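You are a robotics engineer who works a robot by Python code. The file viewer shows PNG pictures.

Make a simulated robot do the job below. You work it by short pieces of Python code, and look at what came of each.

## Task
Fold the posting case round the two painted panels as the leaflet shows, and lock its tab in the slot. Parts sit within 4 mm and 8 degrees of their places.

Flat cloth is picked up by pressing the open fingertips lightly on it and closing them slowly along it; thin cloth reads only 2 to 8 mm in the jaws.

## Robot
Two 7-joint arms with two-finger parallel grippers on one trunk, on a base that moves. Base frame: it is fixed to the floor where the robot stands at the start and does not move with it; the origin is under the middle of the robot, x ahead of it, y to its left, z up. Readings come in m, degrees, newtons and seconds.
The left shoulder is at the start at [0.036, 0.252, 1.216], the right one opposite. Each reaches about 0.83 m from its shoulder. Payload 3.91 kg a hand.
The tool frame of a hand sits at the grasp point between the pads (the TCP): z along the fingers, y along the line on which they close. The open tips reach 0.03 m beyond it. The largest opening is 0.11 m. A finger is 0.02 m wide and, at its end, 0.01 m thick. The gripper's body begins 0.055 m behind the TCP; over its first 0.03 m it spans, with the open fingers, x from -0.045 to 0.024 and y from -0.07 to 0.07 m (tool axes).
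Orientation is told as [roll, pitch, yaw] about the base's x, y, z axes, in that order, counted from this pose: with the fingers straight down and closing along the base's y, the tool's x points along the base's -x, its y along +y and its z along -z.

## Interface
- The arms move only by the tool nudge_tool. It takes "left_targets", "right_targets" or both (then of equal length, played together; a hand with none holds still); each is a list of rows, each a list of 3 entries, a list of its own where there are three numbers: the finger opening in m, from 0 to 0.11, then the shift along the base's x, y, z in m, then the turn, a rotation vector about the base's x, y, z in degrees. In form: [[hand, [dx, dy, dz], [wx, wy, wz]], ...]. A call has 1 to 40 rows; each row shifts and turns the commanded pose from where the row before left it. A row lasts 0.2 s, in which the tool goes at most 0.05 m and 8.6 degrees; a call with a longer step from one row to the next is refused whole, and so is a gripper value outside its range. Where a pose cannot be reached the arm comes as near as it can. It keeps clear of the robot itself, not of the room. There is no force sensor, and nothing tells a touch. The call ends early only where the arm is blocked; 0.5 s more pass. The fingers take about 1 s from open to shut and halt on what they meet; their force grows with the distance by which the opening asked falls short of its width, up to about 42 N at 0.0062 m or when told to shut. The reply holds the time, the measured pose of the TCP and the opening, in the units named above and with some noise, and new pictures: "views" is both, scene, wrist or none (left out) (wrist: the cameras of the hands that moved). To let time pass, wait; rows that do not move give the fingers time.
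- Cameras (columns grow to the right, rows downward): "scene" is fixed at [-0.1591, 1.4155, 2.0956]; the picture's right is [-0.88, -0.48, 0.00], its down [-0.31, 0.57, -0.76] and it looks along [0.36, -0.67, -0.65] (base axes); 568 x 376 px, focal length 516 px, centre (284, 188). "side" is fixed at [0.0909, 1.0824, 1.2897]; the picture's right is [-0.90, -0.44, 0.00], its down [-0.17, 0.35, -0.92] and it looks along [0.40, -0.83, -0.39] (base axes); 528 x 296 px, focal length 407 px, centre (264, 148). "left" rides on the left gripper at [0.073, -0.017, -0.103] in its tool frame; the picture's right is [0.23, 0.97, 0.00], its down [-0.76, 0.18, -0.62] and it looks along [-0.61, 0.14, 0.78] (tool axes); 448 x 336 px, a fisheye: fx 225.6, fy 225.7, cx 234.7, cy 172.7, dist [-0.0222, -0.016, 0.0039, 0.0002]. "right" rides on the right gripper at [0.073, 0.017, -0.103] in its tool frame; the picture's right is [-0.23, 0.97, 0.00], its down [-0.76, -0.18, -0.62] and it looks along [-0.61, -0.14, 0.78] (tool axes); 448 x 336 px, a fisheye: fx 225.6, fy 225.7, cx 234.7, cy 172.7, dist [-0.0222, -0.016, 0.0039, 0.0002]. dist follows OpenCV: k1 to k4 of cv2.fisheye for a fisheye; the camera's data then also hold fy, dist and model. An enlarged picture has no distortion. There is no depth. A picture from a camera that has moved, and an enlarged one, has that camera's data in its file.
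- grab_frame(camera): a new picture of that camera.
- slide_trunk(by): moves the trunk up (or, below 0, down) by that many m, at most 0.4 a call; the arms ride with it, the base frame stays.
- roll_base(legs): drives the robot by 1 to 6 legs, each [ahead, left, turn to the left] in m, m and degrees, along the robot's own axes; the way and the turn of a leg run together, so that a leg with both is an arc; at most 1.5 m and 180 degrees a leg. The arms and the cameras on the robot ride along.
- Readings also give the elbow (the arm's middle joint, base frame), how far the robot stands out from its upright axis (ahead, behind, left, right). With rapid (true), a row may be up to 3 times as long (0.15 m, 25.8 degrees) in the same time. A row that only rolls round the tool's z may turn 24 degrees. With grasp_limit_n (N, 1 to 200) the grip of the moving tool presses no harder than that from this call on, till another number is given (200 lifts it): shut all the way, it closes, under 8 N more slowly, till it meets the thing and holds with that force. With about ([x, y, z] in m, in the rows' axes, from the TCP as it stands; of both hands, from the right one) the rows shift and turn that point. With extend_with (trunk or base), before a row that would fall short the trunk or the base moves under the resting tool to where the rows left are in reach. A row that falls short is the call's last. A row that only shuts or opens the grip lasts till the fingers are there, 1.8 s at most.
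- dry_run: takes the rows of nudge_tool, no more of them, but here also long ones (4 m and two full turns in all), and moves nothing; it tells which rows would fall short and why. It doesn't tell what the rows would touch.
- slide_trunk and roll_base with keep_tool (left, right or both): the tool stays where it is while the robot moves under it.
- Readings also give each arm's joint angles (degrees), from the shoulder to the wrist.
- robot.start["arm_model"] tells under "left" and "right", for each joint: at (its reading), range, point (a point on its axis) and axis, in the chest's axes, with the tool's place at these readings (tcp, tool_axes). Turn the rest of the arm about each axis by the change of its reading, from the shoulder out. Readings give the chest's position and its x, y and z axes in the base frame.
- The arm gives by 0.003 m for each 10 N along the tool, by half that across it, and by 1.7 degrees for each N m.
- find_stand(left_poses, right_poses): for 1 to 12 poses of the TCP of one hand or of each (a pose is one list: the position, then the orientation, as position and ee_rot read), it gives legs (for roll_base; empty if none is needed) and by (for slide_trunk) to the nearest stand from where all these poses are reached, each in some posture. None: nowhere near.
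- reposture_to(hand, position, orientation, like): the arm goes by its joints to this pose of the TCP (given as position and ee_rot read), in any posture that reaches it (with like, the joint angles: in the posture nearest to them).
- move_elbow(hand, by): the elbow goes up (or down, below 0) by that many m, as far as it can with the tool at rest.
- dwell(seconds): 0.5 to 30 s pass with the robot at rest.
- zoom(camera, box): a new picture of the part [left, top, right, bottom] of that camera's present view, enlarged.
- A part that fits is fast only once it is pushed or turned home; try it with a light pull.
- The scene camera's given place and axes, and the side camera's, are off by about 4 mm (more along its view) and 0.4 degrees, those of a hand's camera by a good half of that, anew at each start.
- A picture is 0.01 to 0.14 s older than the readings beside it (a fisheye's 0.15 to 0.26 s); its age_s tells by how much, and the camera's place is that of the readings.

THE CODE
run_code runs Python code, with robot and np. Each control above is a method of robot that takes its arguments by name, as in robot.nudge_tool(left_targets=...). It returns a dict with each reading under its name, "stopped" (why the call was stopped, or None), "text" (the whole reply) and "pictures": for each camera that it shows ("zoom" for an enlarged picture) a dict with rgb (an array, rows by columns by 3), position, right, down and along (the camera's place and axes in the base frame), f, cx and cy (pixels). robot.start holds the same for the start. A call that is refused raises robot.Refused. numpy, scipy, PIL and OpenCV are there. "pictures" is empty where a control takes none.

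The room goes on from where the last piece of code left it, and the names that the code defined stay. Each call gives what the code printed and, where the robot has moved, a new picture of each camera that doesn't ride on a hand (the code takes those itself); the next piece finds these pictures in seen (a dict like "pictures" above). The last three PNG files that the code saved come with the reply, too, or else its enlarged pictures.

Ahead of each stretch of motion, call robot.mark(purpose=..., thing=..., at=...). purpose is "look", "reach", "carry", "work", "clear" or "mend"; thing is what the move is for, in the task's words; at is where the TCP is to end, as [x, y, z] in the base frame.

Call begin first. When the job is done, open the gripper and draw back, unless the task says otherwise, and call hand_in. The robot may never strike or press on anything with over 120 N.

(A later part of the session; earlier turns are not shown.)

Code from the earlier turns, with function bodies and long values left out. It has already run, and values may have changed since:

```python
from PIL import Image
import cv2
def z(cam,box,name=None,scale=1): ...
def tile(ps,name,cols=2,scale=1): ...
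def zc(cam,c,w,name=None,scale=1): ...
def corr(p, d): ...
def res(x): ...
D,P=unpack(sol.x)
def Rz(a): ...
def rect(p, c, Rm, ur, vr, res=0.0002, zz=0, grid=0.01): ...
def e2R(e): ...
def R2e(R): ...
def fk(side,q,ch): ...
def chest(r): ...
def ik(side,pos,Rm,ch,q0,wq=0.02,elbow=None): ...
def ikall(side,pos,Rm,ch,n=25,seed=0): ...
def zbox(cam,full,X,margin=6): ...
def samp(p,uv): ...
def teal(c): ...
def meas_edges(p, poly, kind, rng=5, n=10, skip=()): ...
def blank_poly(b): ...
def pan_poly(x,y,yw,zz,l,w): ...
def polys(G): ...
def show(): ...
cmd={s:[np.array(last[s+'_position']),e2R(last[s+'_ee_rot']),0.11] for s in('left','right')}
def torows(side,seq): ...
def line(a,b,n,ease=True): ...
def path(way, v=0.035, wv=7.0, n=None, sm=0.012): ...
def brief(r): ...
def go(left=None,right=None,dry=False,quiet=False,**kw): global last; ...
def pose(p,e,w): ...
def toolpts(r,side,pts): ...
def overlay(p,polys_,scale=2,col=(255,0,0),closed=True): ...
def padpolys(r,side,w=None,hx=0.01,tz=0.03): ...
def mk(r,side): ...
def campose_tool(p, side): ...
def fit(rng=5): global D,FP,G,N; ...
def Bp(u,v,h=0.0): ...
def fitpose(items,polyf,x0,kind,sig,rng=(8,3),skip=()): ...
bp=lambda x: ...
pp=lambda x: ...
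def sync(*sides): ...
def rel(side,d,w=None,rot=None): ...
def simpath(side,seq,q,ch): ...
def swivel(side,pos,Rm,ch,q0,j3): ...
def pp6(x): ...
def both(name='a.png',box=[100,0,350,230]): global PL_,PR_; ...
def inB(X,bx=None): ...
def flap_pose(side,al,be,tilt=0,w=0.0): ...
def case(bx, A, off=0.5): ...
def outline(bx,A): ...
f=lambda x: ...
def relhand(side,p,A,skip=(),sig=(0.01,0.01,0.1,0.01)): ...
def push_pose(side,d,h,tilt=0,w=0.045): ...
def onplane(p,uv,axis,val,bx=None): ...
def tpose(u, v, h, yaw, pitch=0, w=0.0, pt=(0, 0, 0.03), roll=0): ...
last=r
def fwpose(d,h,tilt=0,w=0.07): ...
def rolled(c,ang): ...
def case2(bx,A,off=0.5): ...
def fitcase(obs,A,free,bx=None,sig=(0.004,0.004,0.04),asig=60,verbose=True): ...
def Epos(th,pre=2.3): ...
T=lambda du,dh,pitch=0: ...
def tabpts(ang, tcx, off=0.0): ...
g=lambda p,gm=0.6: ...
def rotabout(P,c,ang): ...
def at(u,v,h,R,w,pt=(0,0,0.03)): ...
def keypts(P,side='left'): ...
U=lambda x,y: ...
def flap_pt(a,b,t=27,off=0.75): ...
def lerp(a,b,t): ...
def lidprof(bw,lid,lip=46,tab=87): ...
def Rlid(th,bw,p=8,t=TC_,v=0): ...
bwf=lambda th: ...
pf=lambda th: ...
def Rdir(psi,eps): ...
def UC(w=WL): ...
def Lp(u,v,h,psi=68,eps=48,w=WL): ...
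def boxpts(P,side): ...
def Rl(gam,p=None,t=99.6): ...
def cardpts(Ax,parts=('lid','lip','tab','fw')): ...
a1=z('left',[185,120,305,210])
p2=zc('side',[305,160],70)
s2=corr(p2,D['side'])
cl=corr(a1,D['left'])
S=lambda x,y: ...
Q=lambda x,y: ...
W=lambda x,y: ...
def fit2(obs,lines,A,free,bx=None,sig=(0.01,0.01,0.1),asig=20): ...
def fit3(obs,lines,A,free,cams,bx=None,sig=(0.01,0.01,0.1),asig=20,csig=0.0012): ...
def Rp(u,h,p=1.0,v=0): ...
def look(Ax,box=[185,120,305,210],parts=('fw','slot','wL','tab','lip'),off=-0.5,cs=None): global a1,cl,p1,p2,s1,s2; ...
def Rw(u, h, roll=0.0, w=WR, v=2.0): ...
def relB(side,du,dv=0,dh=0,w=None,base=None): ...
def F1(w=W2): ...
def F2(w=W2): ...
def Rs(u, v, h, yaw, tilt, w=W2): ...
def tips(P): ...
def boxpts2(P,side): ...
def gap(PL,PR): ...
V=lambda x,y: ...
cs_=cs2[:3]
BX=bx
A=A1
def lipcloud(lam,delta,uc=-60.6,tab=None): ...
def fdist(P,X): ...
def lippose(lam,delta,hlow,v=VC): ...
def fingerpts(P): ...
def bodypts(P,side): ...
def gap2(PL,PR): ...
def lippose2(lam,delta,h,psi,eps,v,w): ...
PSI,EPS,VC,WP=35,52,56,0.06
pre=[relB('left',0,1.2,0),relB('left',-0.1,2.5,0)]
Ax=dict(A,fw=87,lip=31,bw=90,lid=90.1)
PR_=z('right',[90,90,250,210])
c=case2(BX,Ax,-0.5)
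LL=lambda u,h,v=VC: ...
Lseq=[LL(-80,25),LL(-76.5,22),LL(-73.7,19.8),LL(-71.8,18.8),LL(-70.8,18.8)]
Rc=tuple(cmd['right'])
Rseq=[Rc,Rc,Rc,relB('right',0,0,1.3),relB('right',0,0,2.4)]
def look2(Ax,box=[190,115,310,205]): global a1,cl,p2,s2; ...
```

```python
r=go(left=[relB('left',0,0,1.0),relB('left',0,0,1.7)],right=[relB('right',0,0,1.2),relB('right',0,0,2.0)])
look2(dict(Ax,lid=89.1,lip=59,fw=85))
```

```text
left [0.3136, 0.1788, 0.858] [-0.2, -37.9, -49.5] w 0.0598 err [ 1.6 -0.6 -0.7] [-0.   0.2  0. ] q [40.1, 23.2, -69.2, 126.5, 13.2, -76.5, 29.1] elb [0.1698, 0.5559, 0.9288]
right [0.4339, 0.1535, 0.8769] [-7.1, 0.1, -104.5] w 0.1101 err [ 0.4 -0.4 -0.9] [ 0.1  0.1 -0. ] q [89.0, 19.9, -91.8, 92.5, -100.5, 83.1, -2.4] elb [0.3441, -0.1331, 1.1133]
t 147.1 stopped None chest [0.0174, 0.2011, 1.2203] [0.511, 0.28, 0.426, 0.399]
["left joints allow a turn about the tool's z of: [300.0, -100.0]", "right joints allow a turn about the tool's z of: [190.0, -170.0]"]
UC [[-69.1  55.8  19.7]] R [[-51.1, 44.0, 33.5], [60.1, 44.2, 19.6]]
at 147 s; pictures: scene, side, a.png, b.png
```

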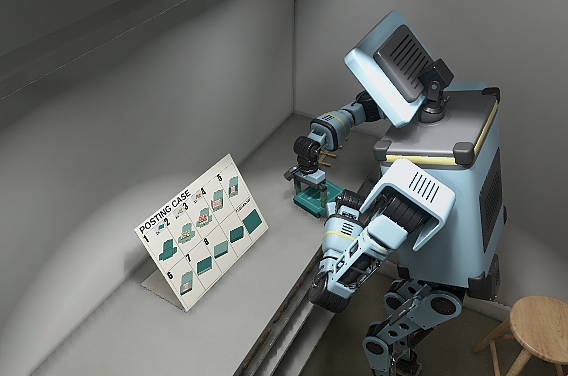

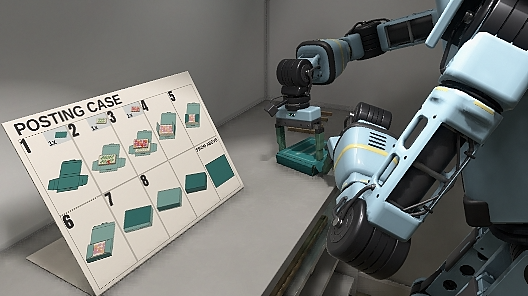

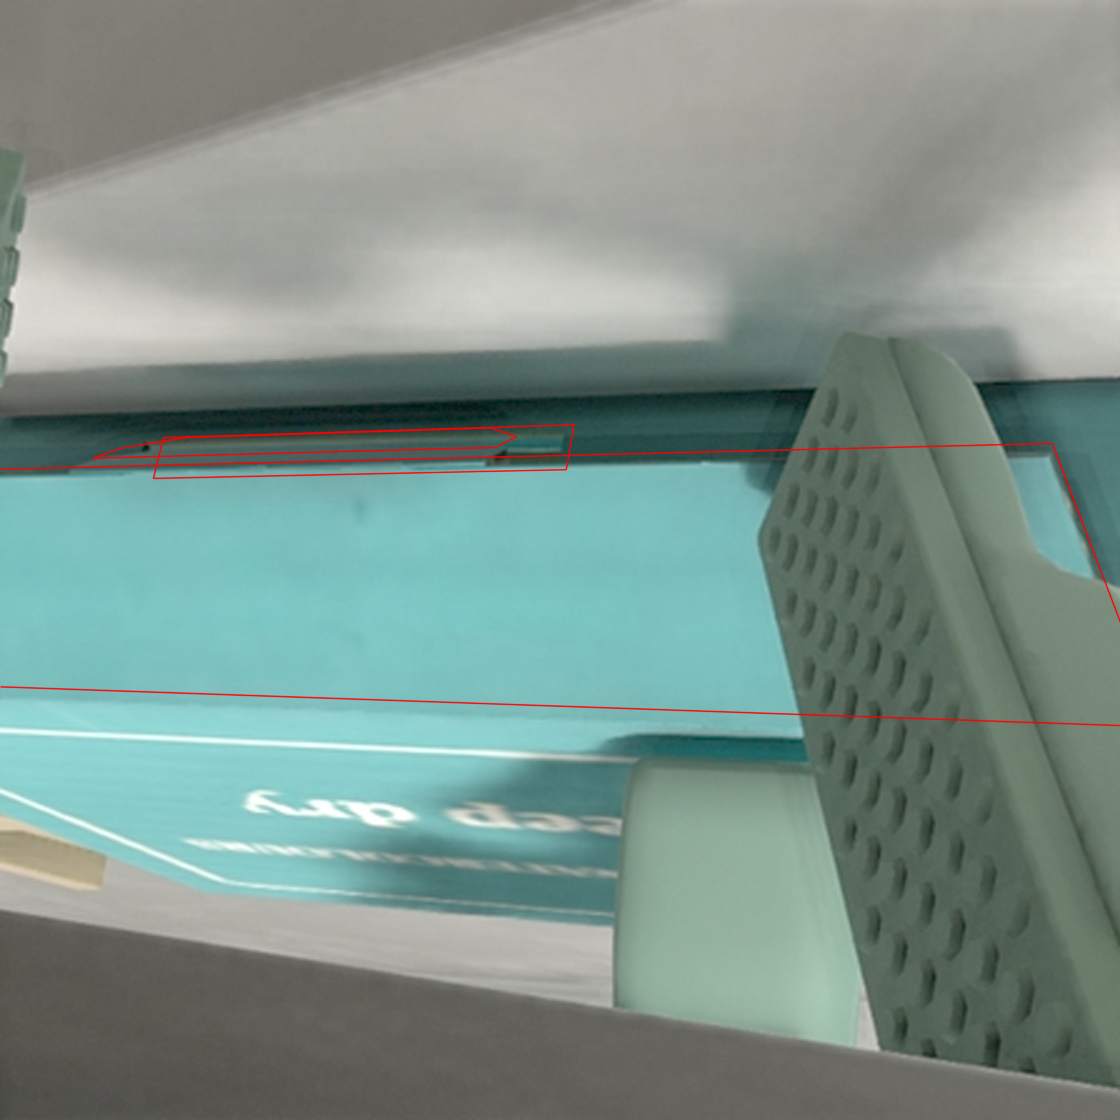

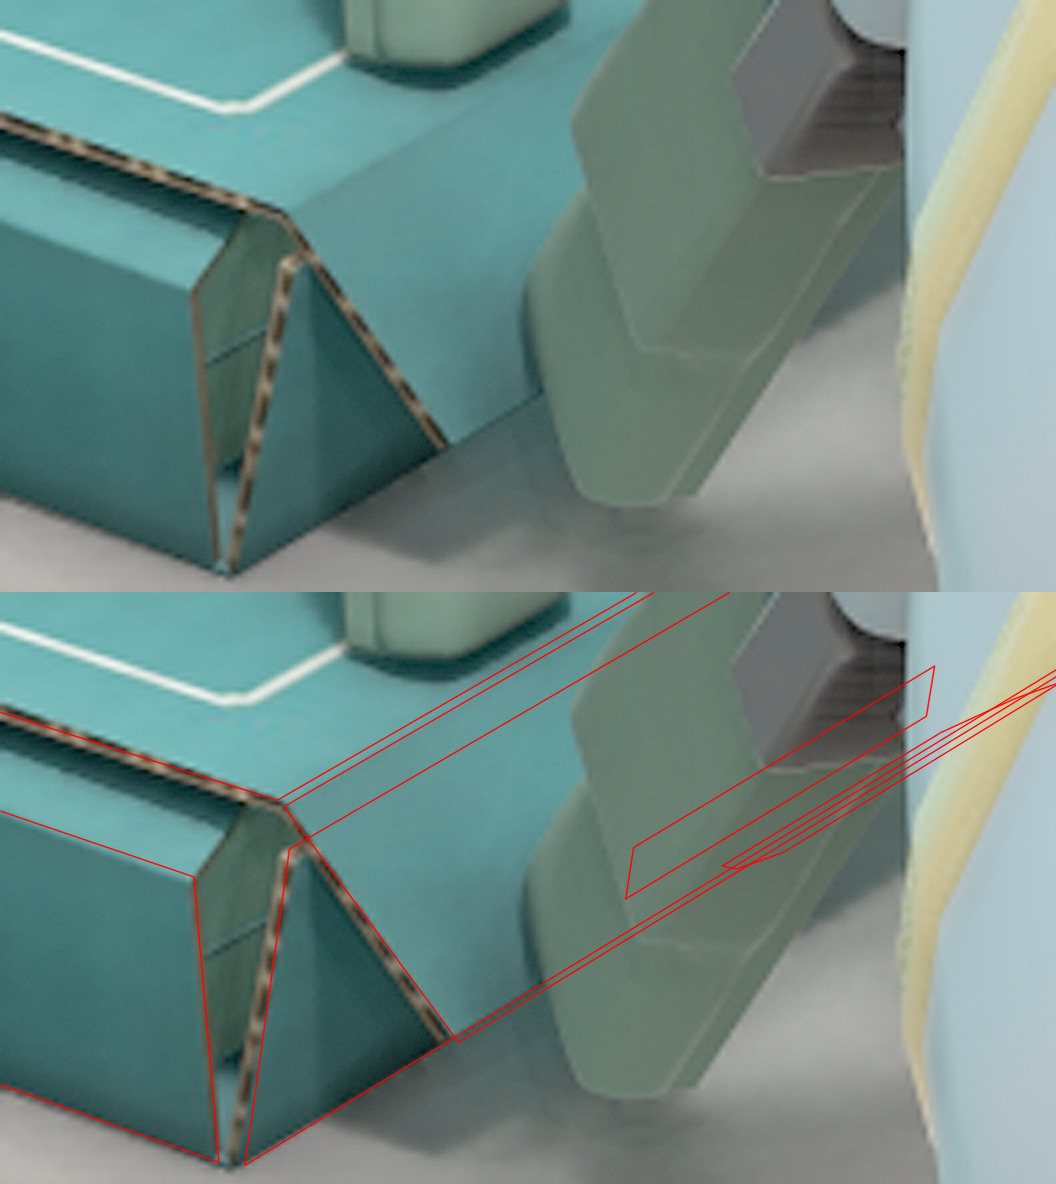

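```python
r=go(left=[relB('left',1.3,0,-0.7),relB('left',2.8,0,-1.3),relB('left',4.0,0,-1.6)])
look2(dict(Ax,lid=89.1,lip=76,fw=86))
```

```text
left [0.3169, 0.1782, 0.8558] [-0.2, -38.0, -49.6] w 0.0598 err [ 1.  -0.2 -1.3] [-0.1  0.1 -0.1] q [40.2, 23.1, -69.1, 125.8, 13.4, -76.0, 28.8] elb [0.173, 0.5565, 0.9274]
right [0.434, 0.1534, 0.8769] [-7.1, 0.1, -104.5] w 0.1101 err [ 0.5 -0.5 -0.9] [ 0.1  0.1 -0. ] q [89.0, 19.9, -91.8, 92.5, -100.5, 83.1, -2.5] elb [0.3441, -0.1331, 1.1133]
t 147.9 stopped None chest [0.0173, 0.2012, 1.2203] [0.511, 0.28, 0.425, 0.399]
["left joints allow a turn about the tool's z of: [300.0, -100.0]"]
UC [[-65.7  56.   17.5]] R [[-51.0, 43.9, 33.5], [60.2, 44.2, 19.6]]
at 148 s; pictures: scene, side, a.png, b.png
```

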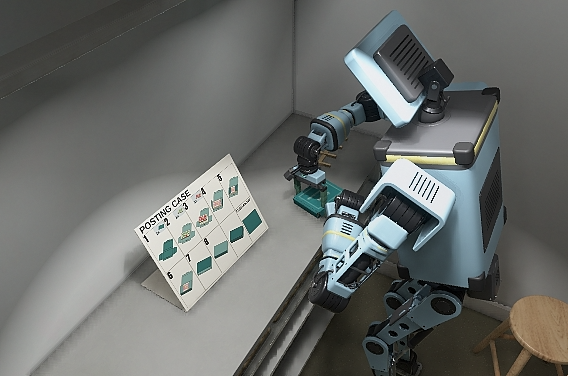

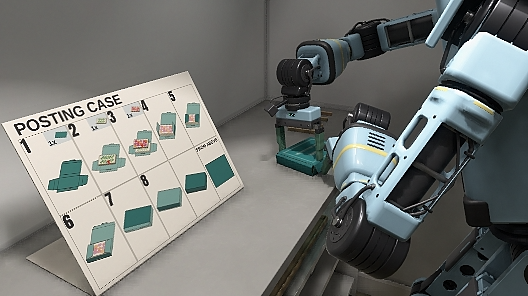

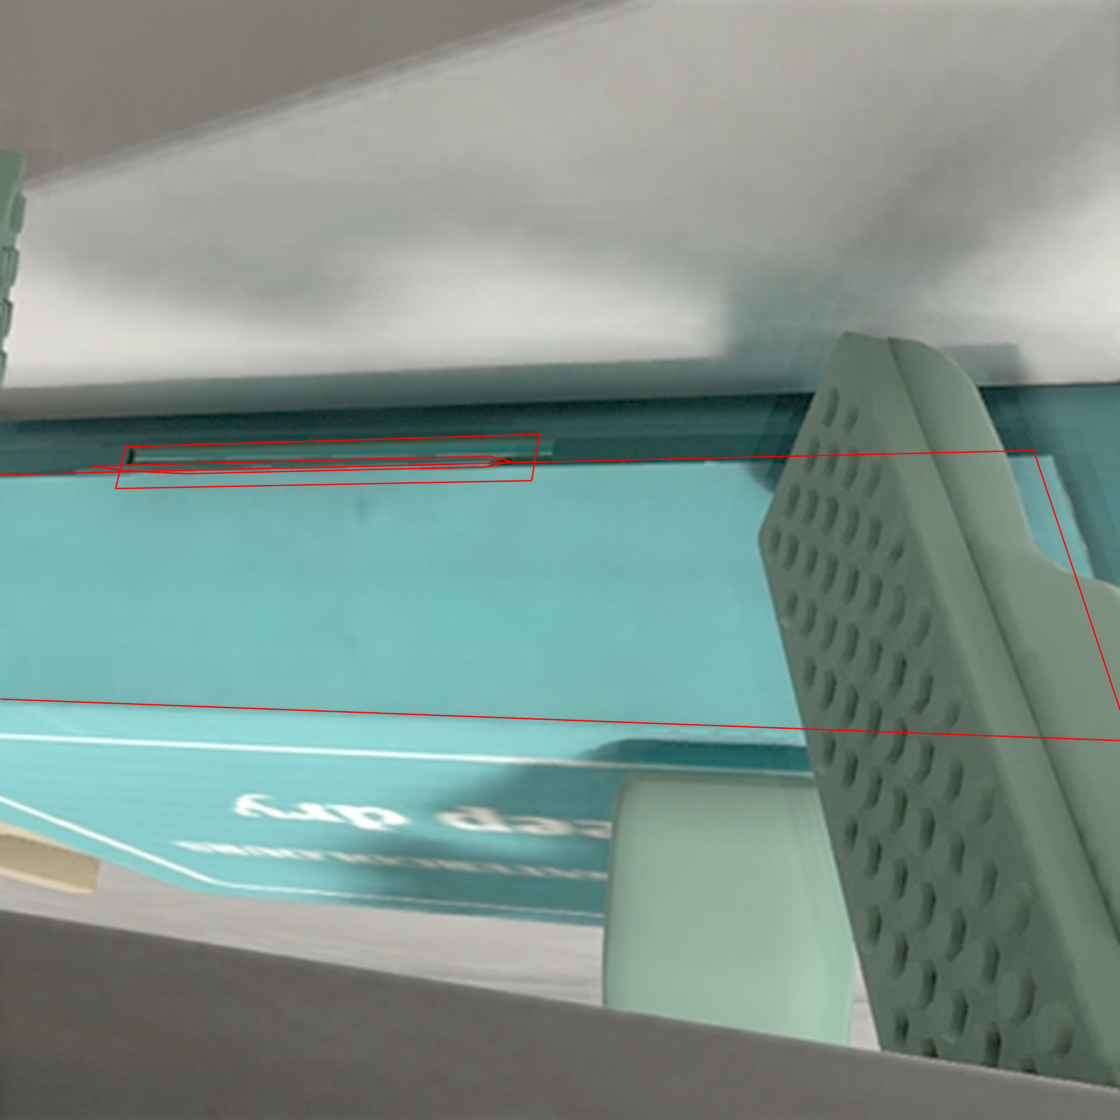

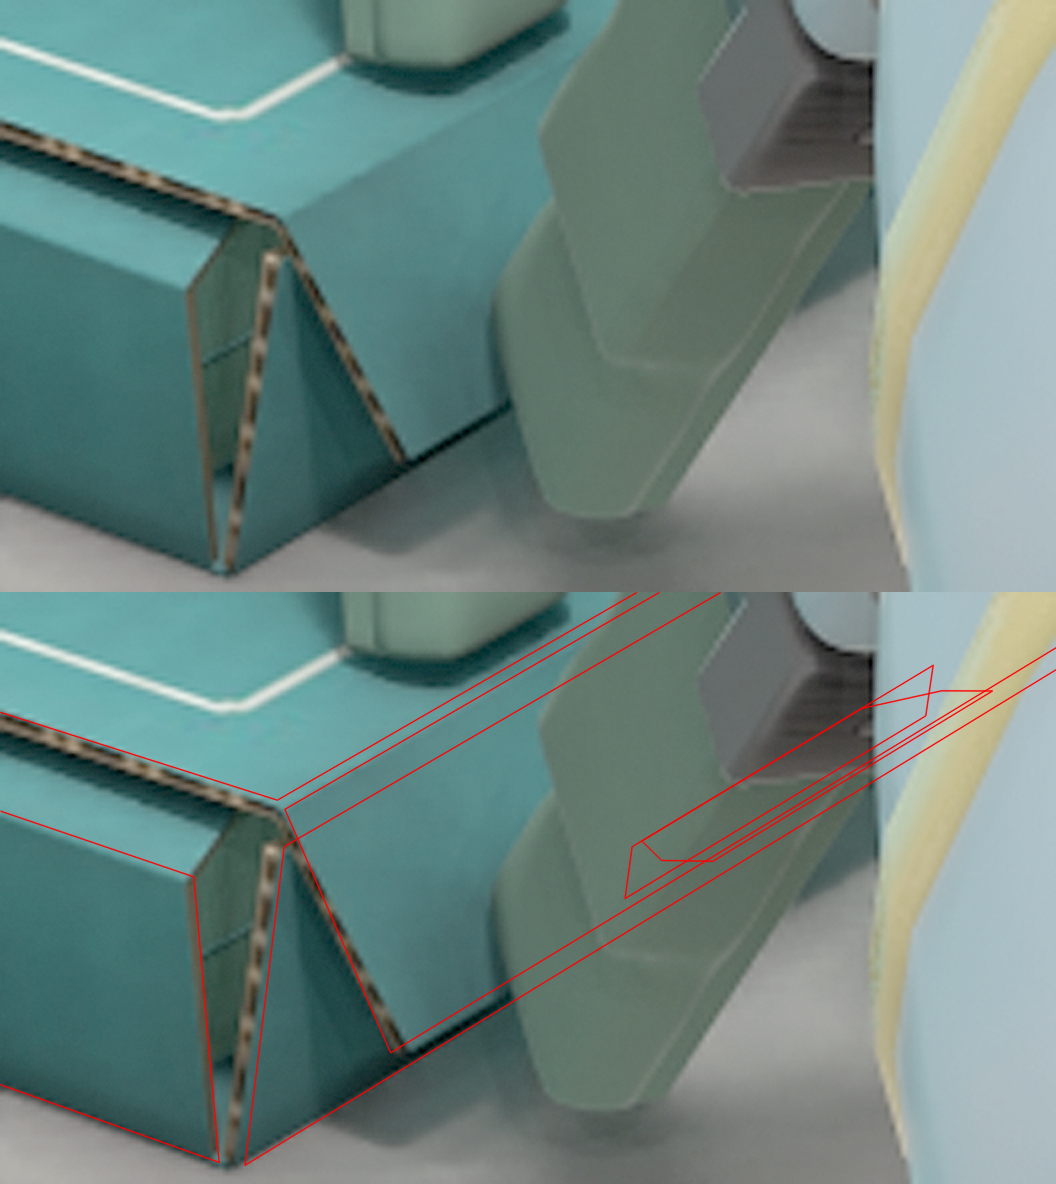

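```python
b1=z('left',[198,138,228,160]); b2=z('left',[226,138,256,160])
tile([g(b1,0.5),g(b2,0.5)],'a.png',2,2)
```

```text
at 148 s; pictures: a.png
```

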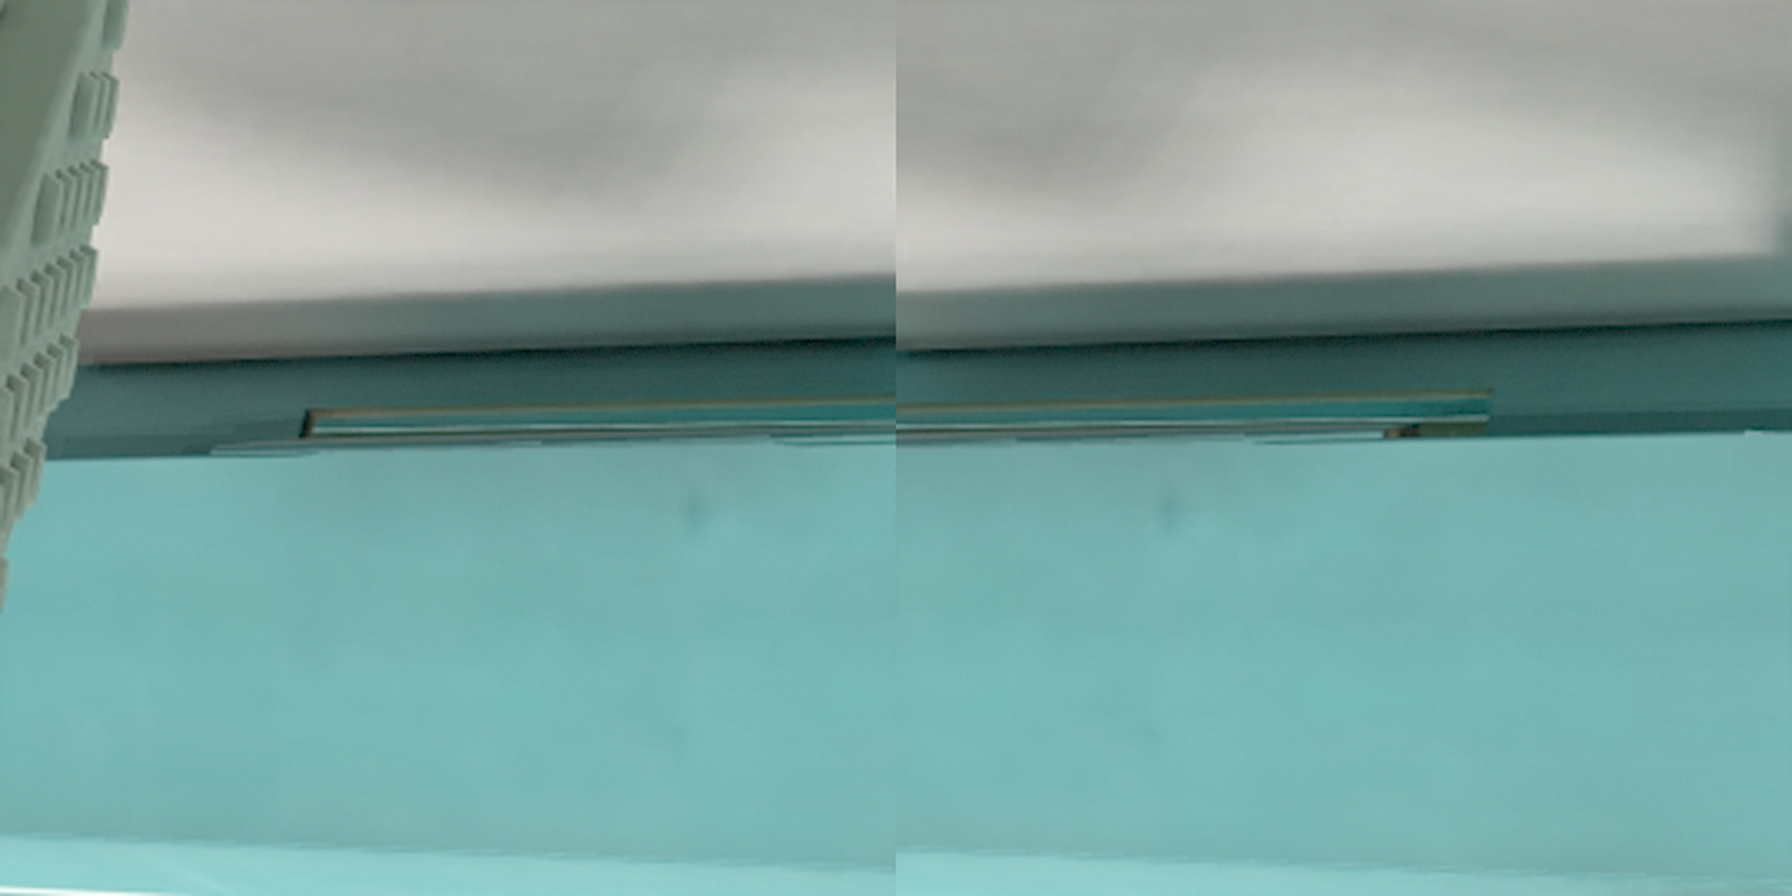

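```python
Lseq=[relB('left',1.5,0,-0.5),relB('left',3.0,0,-1.0),relB('left',4.5,0,-1.4),relB('left',5.8,0,-1.6),relB('left',6.8,0,-1.6)]
Rseq=[relB('right',0,0,-1.0),relB('right',0,0,-2.2),relB('right',-0.2,0,-3.2),relB('right',-0.4,0,-3.7)]
robot.mark(purpose='work',thing='tab of the posting case',at=[float(x) for x in Lseq[-1][0]])
r=go(left=Lseq,right=Rseq)
look2(dict(Ax,lid=90.1,lip=90,fw=90))
```

```text
left [0.3222, 0.1765, 0.8537] [-0.4, -37.7, -49.3] w 0.0594 err [-0.2 -0.2 -1.8] [0.  0.4 0.1] q [40.7, 22.6, -68.7, 124.4, 14.2, -75.5, 28.4] elb [0.1749, 0.5559, 0.9301]
right [0.433, 0.1526, 0.8749] [-6.7, 0.0, -104.6] w 0.1101 err [-0.1 -1.4  0.8] [-0.1 -0.3 -0.1] q [88.8, 20.0, -92.0, 92.5, -101.0, 82.7, -2.3] elb [0.3452, -0.1379, 1.1116]
t 149.1 stopped None chest [0.0168, 0.2012, 1.2203] [0.51, 0.28, 0.422, 0.399]
["left joints allow a turn about the tool's z of: [300.0, -100.0]", "right joints allow a turn about the tool's z of: [180.0, -170.0]"]
UC [[-60.3  55.8  15.2]] R [[-51.6, 42.9, 31.1], [59.7, 43.0, 18.0]]
at 149 s; pictures: scene, side, a.png, b.png
```

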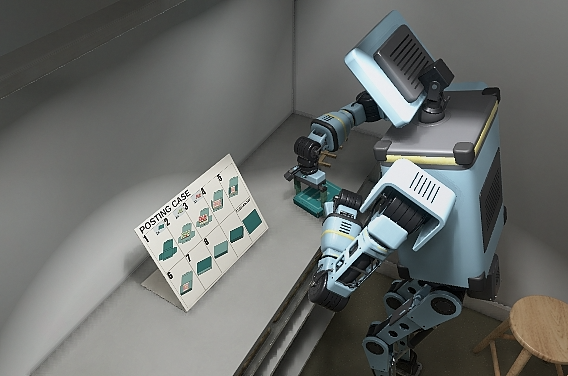

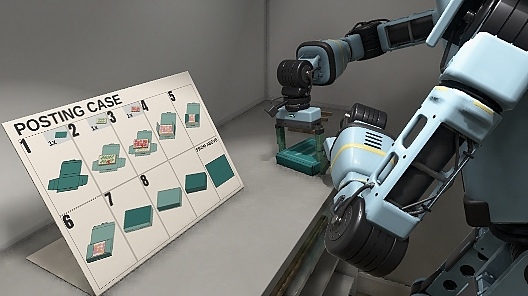

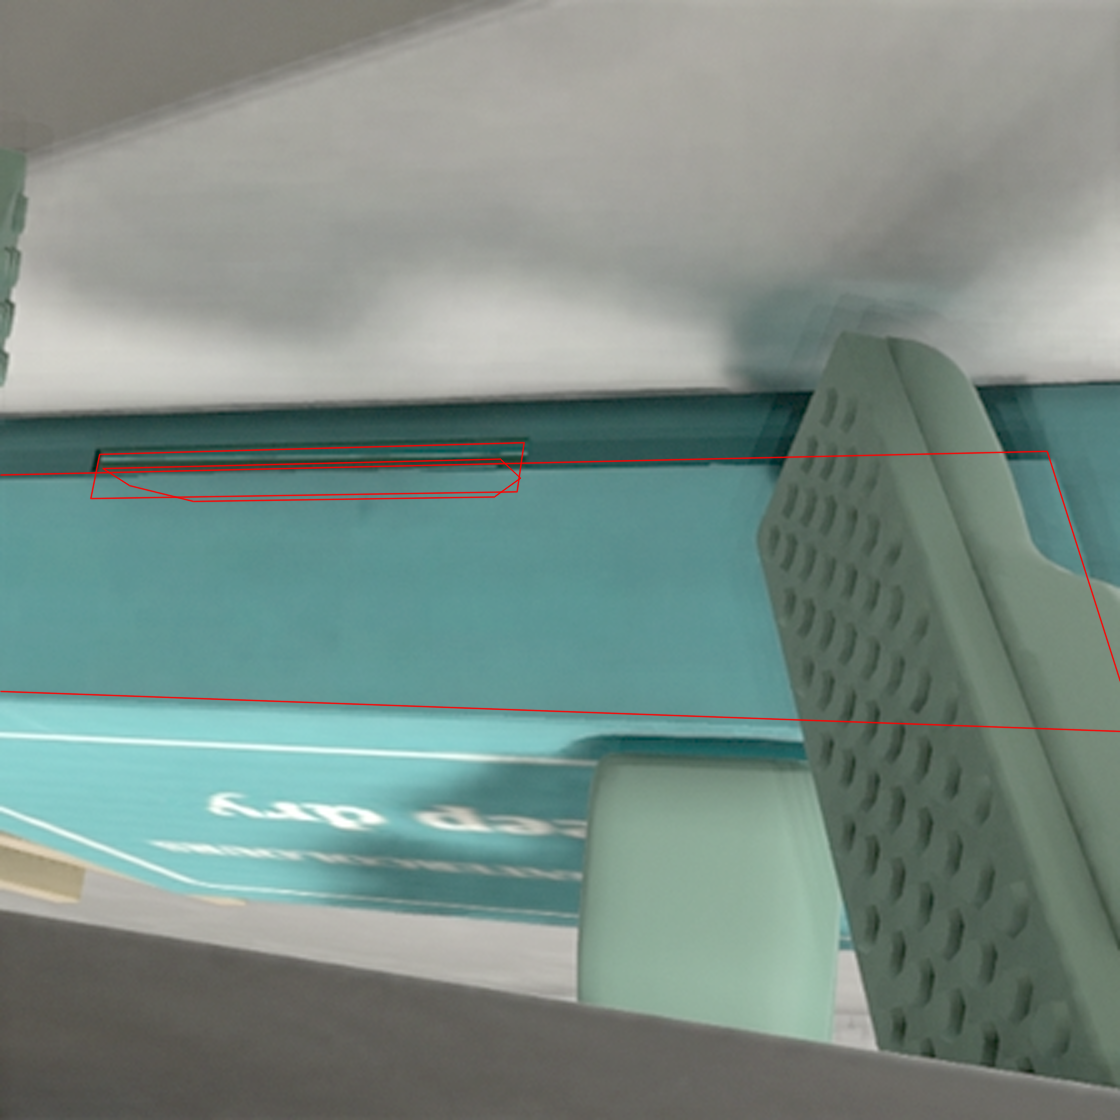

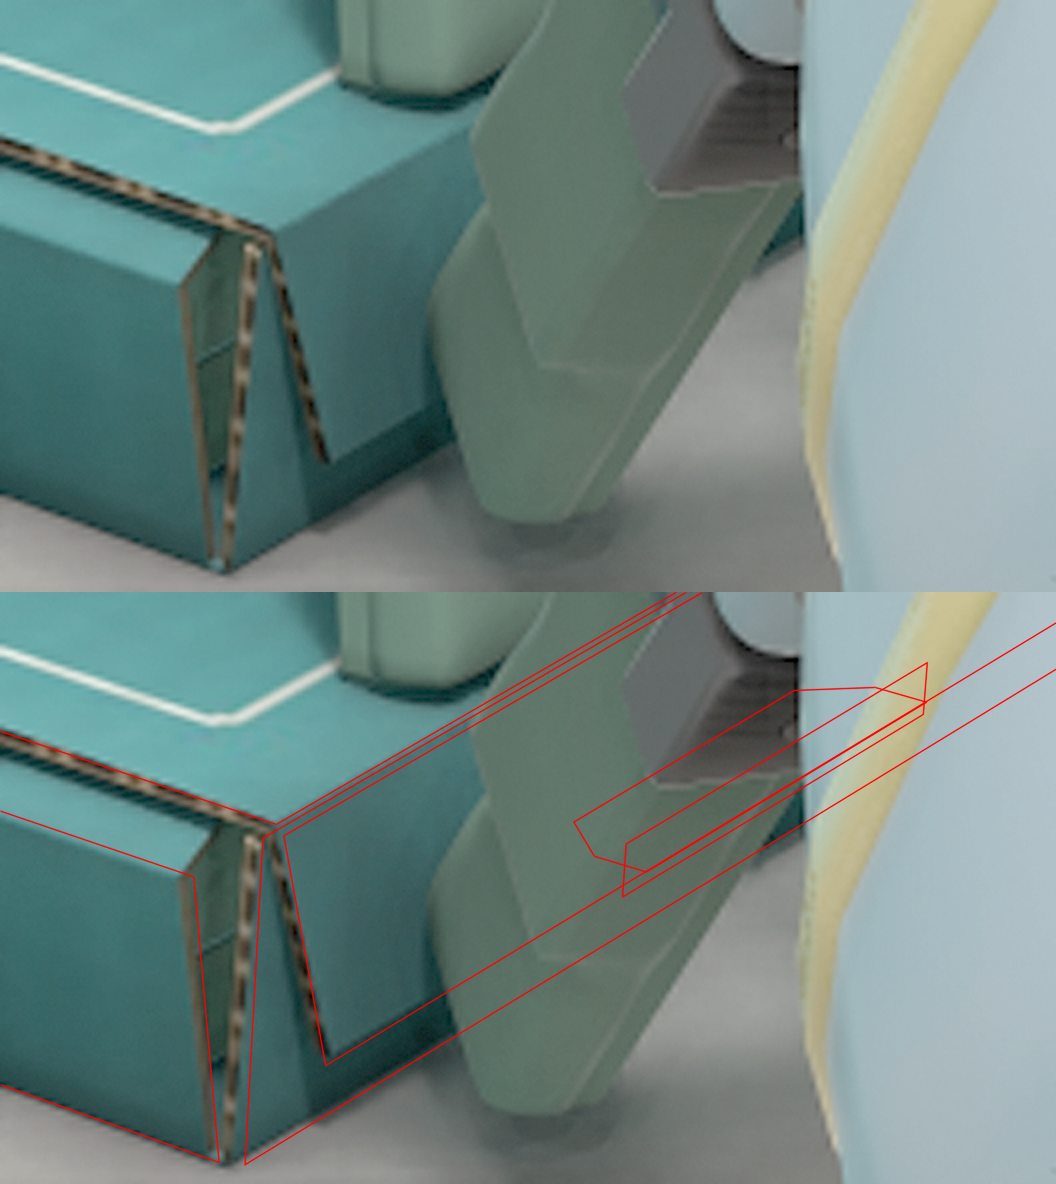

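```python
r=go(left=[relB('left',1.1,0,0.2),relB('left',2.2,0,0.4)])
look2(dict(Ax,lid=90.1,lip=90,fw=90))
```

```text
left [0.3229, 0.1767, 0.854] [-0.5, -37.6, -49.2] w 0.0594 err [-1.7  0.6 -1.9] [0.  0.6 0.1] q [40.8, 22.5, -68.5, 124.2, 14.6, -75.6, 28.4] elb [0.1749, 0.5559, 0.9301]
right [0.4332, 0.1535, 0.875] [-6.7, 0.1, -104.7] w 0.1101 err [ 0.1 -0.5  0.9] [ 0.  -0.3 -0.2] q [88.8, 20.0, -92.0, 92.4, -101.1, 82.7, -2.3] elb [0.3452, -0.1379, 1.1116]
t 149.8 stopped None chest [0.017, 0.2012, 1.2203] [0.511, 0.28, 0.422, 0.399]
["left joints allow a turn about the tool's z of: [300.0, -100.0]"]
UC [[-59.8  56.2  15.4]] R [[-51.6, 44.0, 31.2], [59.6, 43.9, 18.1]]
at 150 s; pictures: scene, side, a.png, b.png
```

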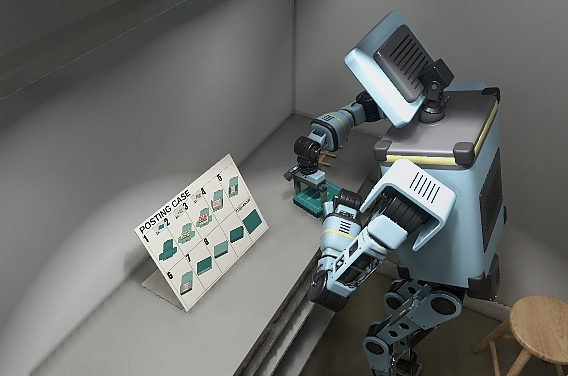

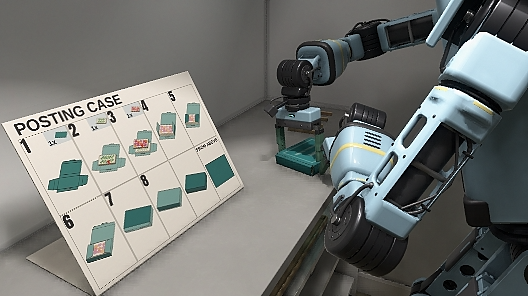

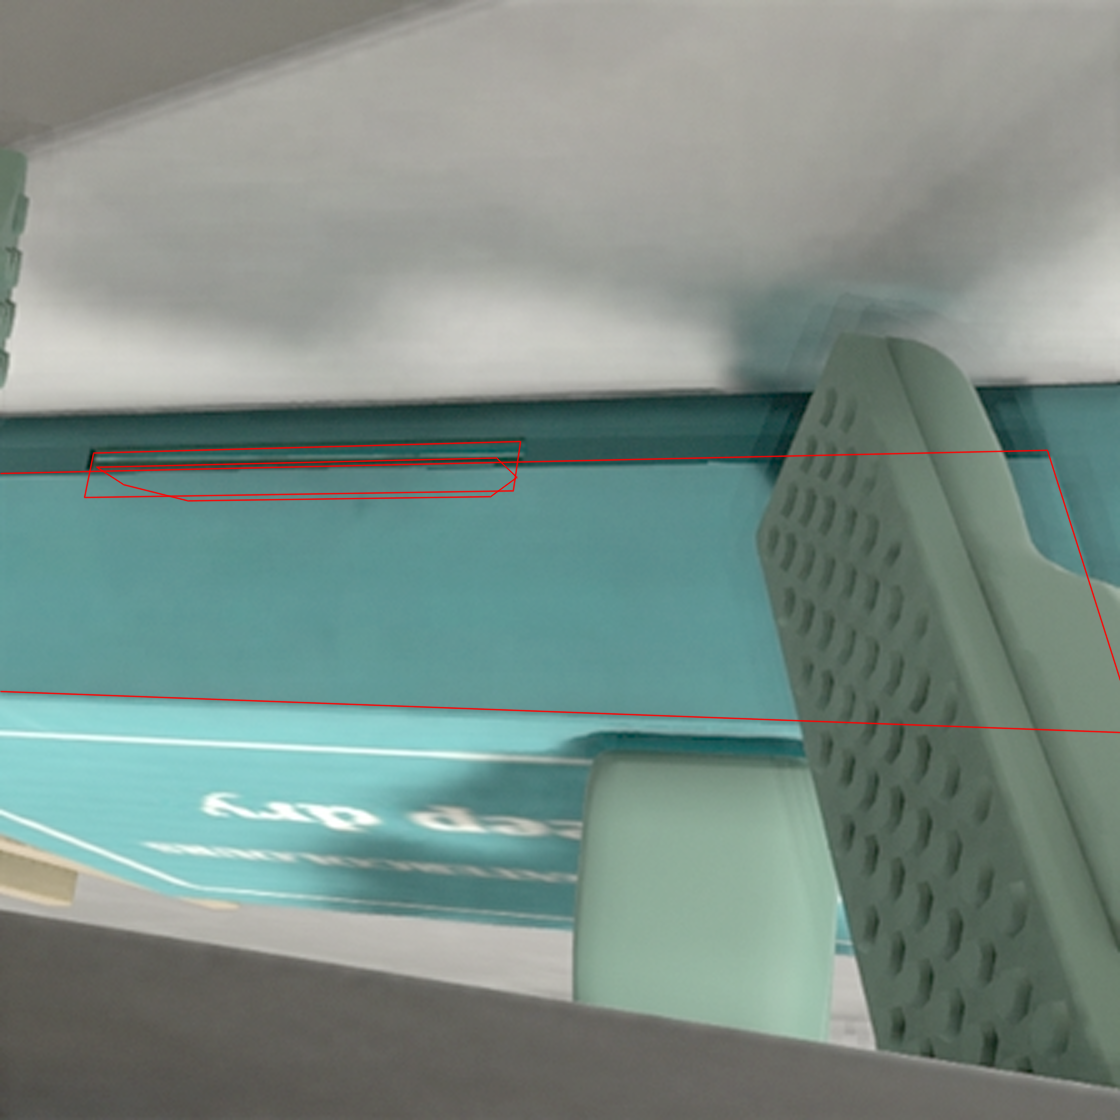

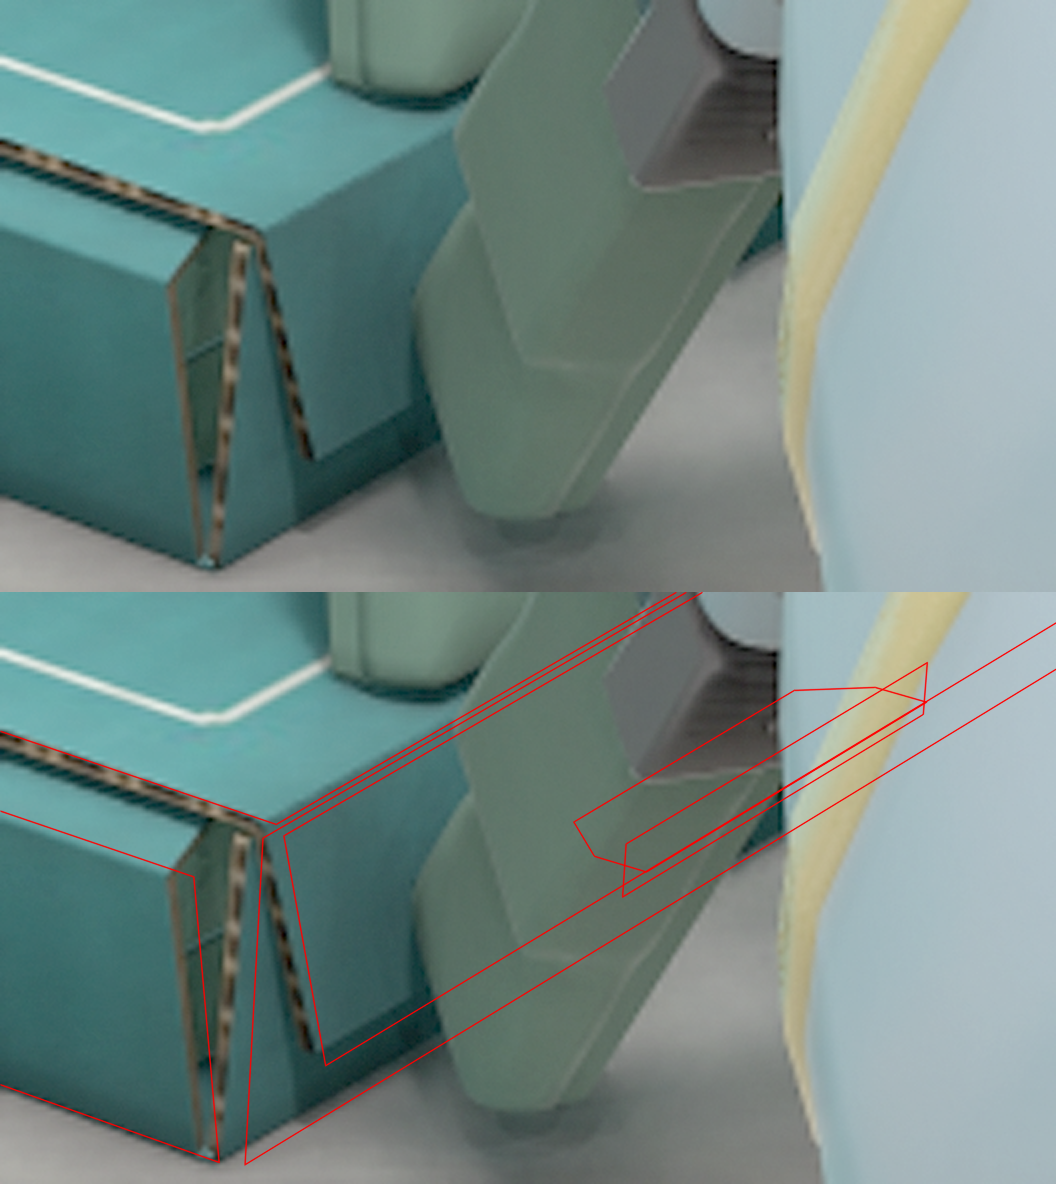

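```python
r=go(left=[relB('left',1.0,0,0.2),relB('left',2.0,0,0.4)],right=[relB('right',-0.6,0,0),relB('right',-1.2,0,0)])
look2(dict(Ax,lid=90.1,lip=90,fw=90))
```

```text
left [0.3253, 0.1762, 0.8537] [-0.6, -37.3, -49.1] w 0.0594 err [-1.2  0.6 -2.6] [0.2 0.8 0.2] q [41.0, 22.2, -68.4, 124.0, 14.9, -75.9, 28.4] elb [0.1772, 0.5538, 0.9269]
right [0.4334, 0.1535, 0.875] [-6.6, 0.1, -104.7] w 0.1101 err [ 1.4 -0.8  0.9] [-0.  -0.4 -0.2] q [88.8, 19.9, -92.0, 92.4, -101.1, 82.8, -2.2] elb [0.3429, -0.1375, 1.112]
t 150.6 stopped None chest [0.0174, 0.2011, 1.2202] [0.511, 0.28, 0.42, 0.399]
["left joints allow a turn about the tool's z of: [300.0, -100.0]", "right joints allow a turn about the tool's z of: [190.0, -170.0]"]
UC [[-57.4  56.4  14.9]] R [[-51.4, 44.1, 31.1], [59.9, 43.9, 18.2]]
at 151 s; pictures: scene, side, a.png, b.png
```

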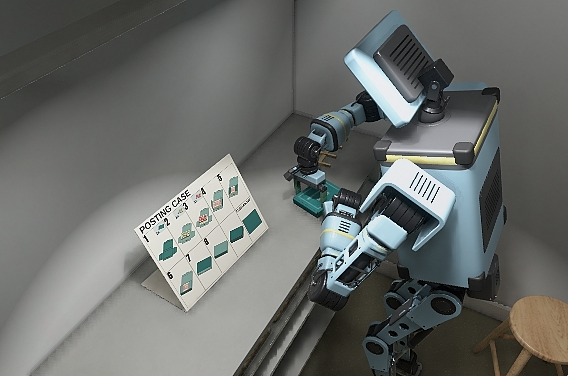

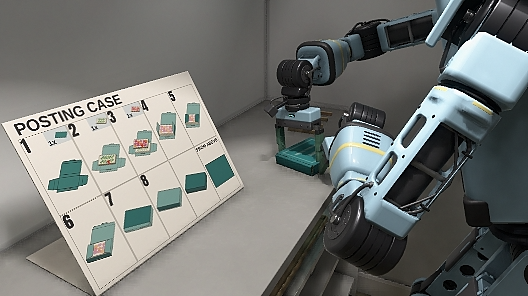

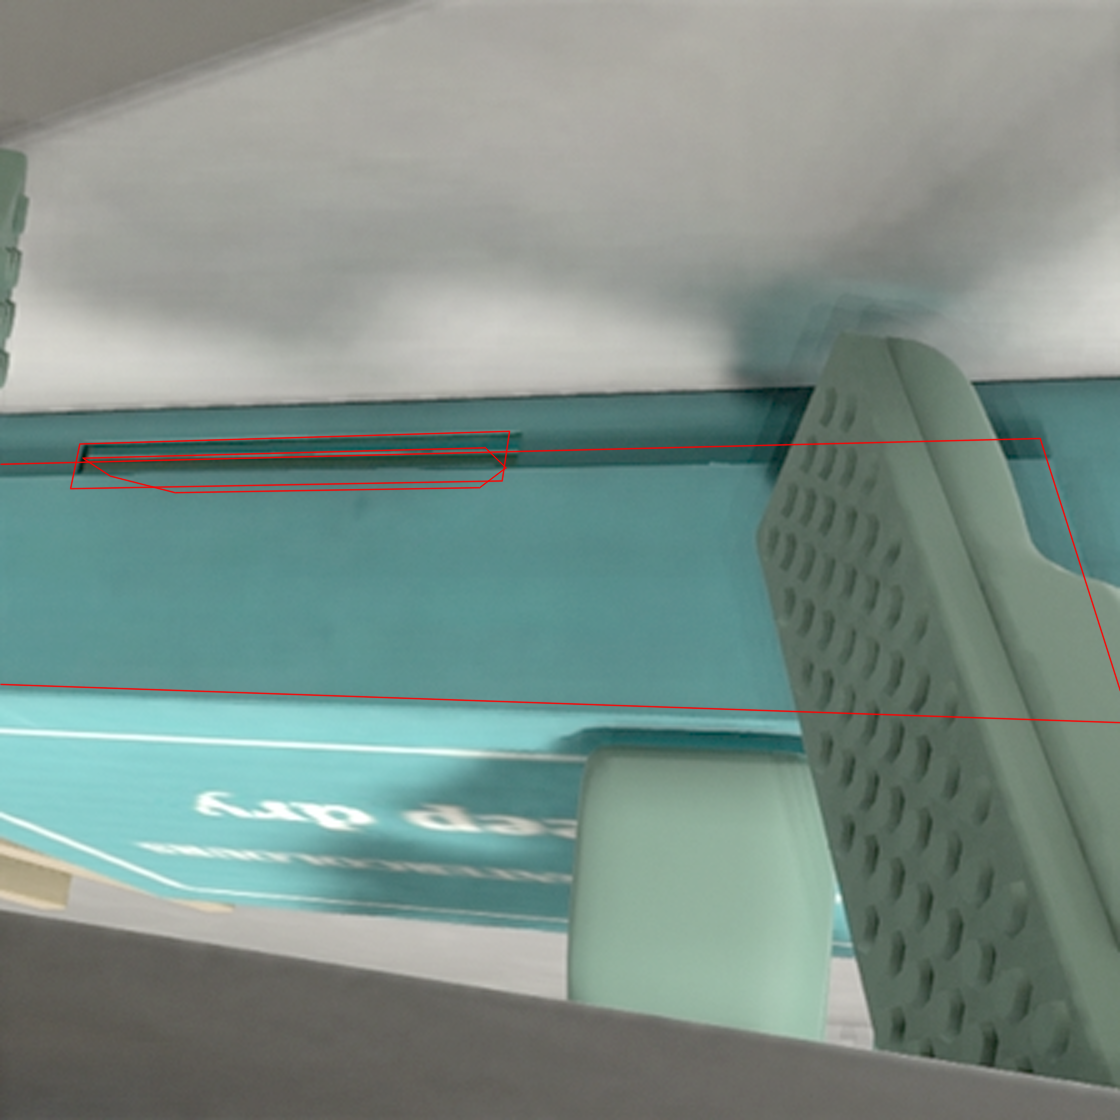

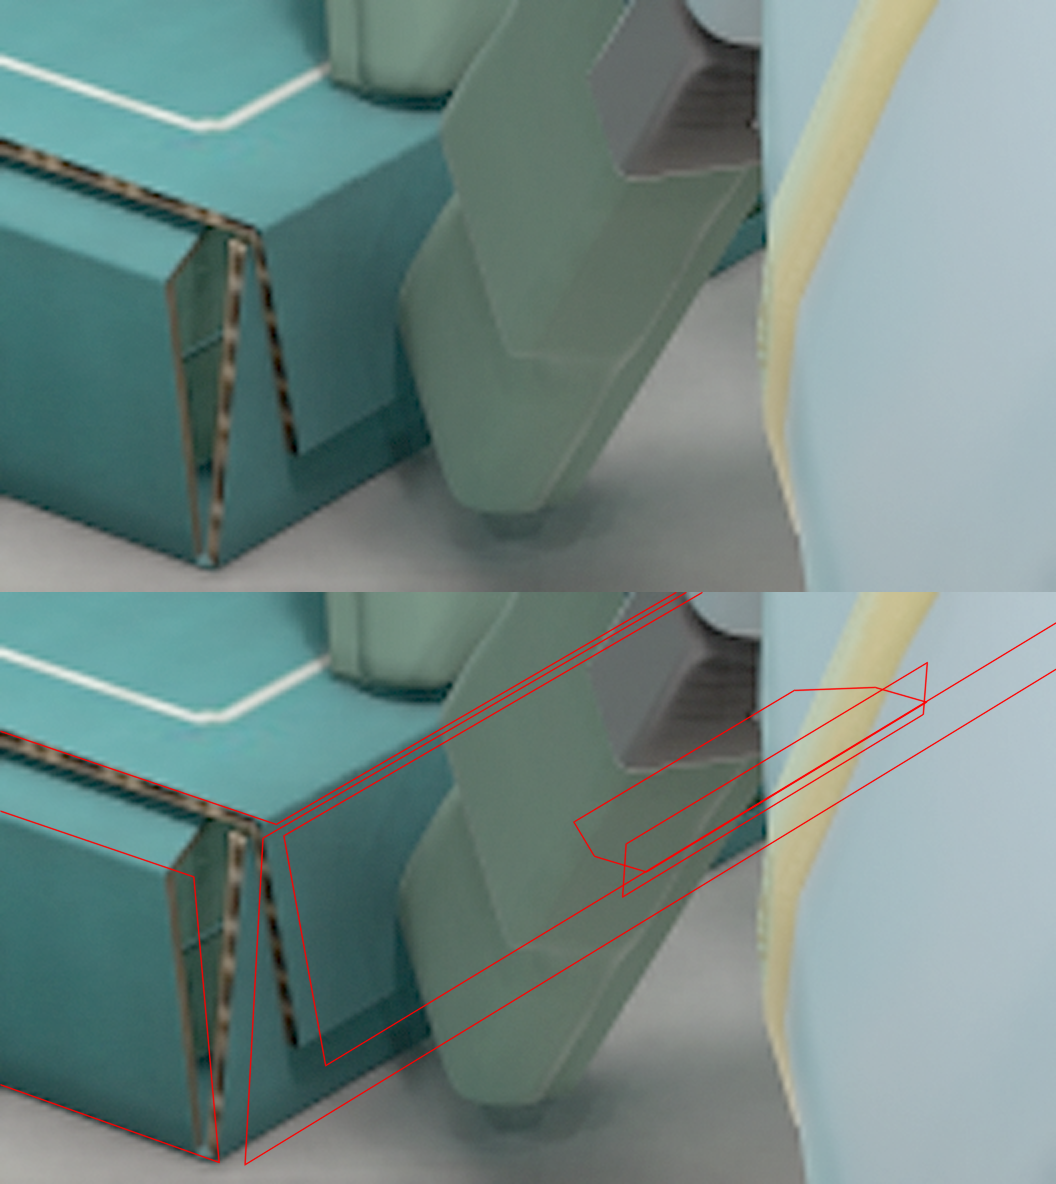

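```python
Lseq=line(tuple(cmd['left']),relB('left',-24,8,3),4)
robot.mark(purpose='clear',thing='lip of the posting case',at=[float(x) for x in Lseq[-1][0]])
r=go(left=Lseq,right=[relB('right',0.4,0,0),relB('right',0.9,0,0)])
look2(dict(Ax,lid=90.1,lip=90,fw=90),box=[165,100,325,220])
```

```text
left [0.3069, 0.1893, 0.8581] [-0.3, -38.1, -49.7] w 0.0598 err [ 1.6 -0.1 -1.2] [-0.2  0.1 -0.3] q [39.0, 24.9, -68.9, 128.5, 12.9, -76.5, 29.0] elb [0.1624, 0.5672, 0.9281]
right [0.4318, 0.1543, 0.8745] [-7.1, 0.1, -104.6] w 0.11 err [-1.   0.3  0.4] [ 0.1  0.1 -0.1] q [88.7, 19.9, -91.9, 92.3, -100.7, 82.8, -2.5] elb [0.3417, -0.1371, 1.1089]
t 152.4 stopped None chest [0.0173, 0.2011, 1.2203] [0.51, 0.28, 0.436, 0.399]
["left joints allow a turn about the tool's z of: [300.0, -100.0]", "right joints allow a turn about the tool's z of: [180.0, -170.0]"]
UC [[-78.2  64.   19.8]] R [[-53.3, 44.3, 31.1], [57.8, 44.4, 17.2]]
at 152 s; pictures: scene, side, a.png, b.png
```

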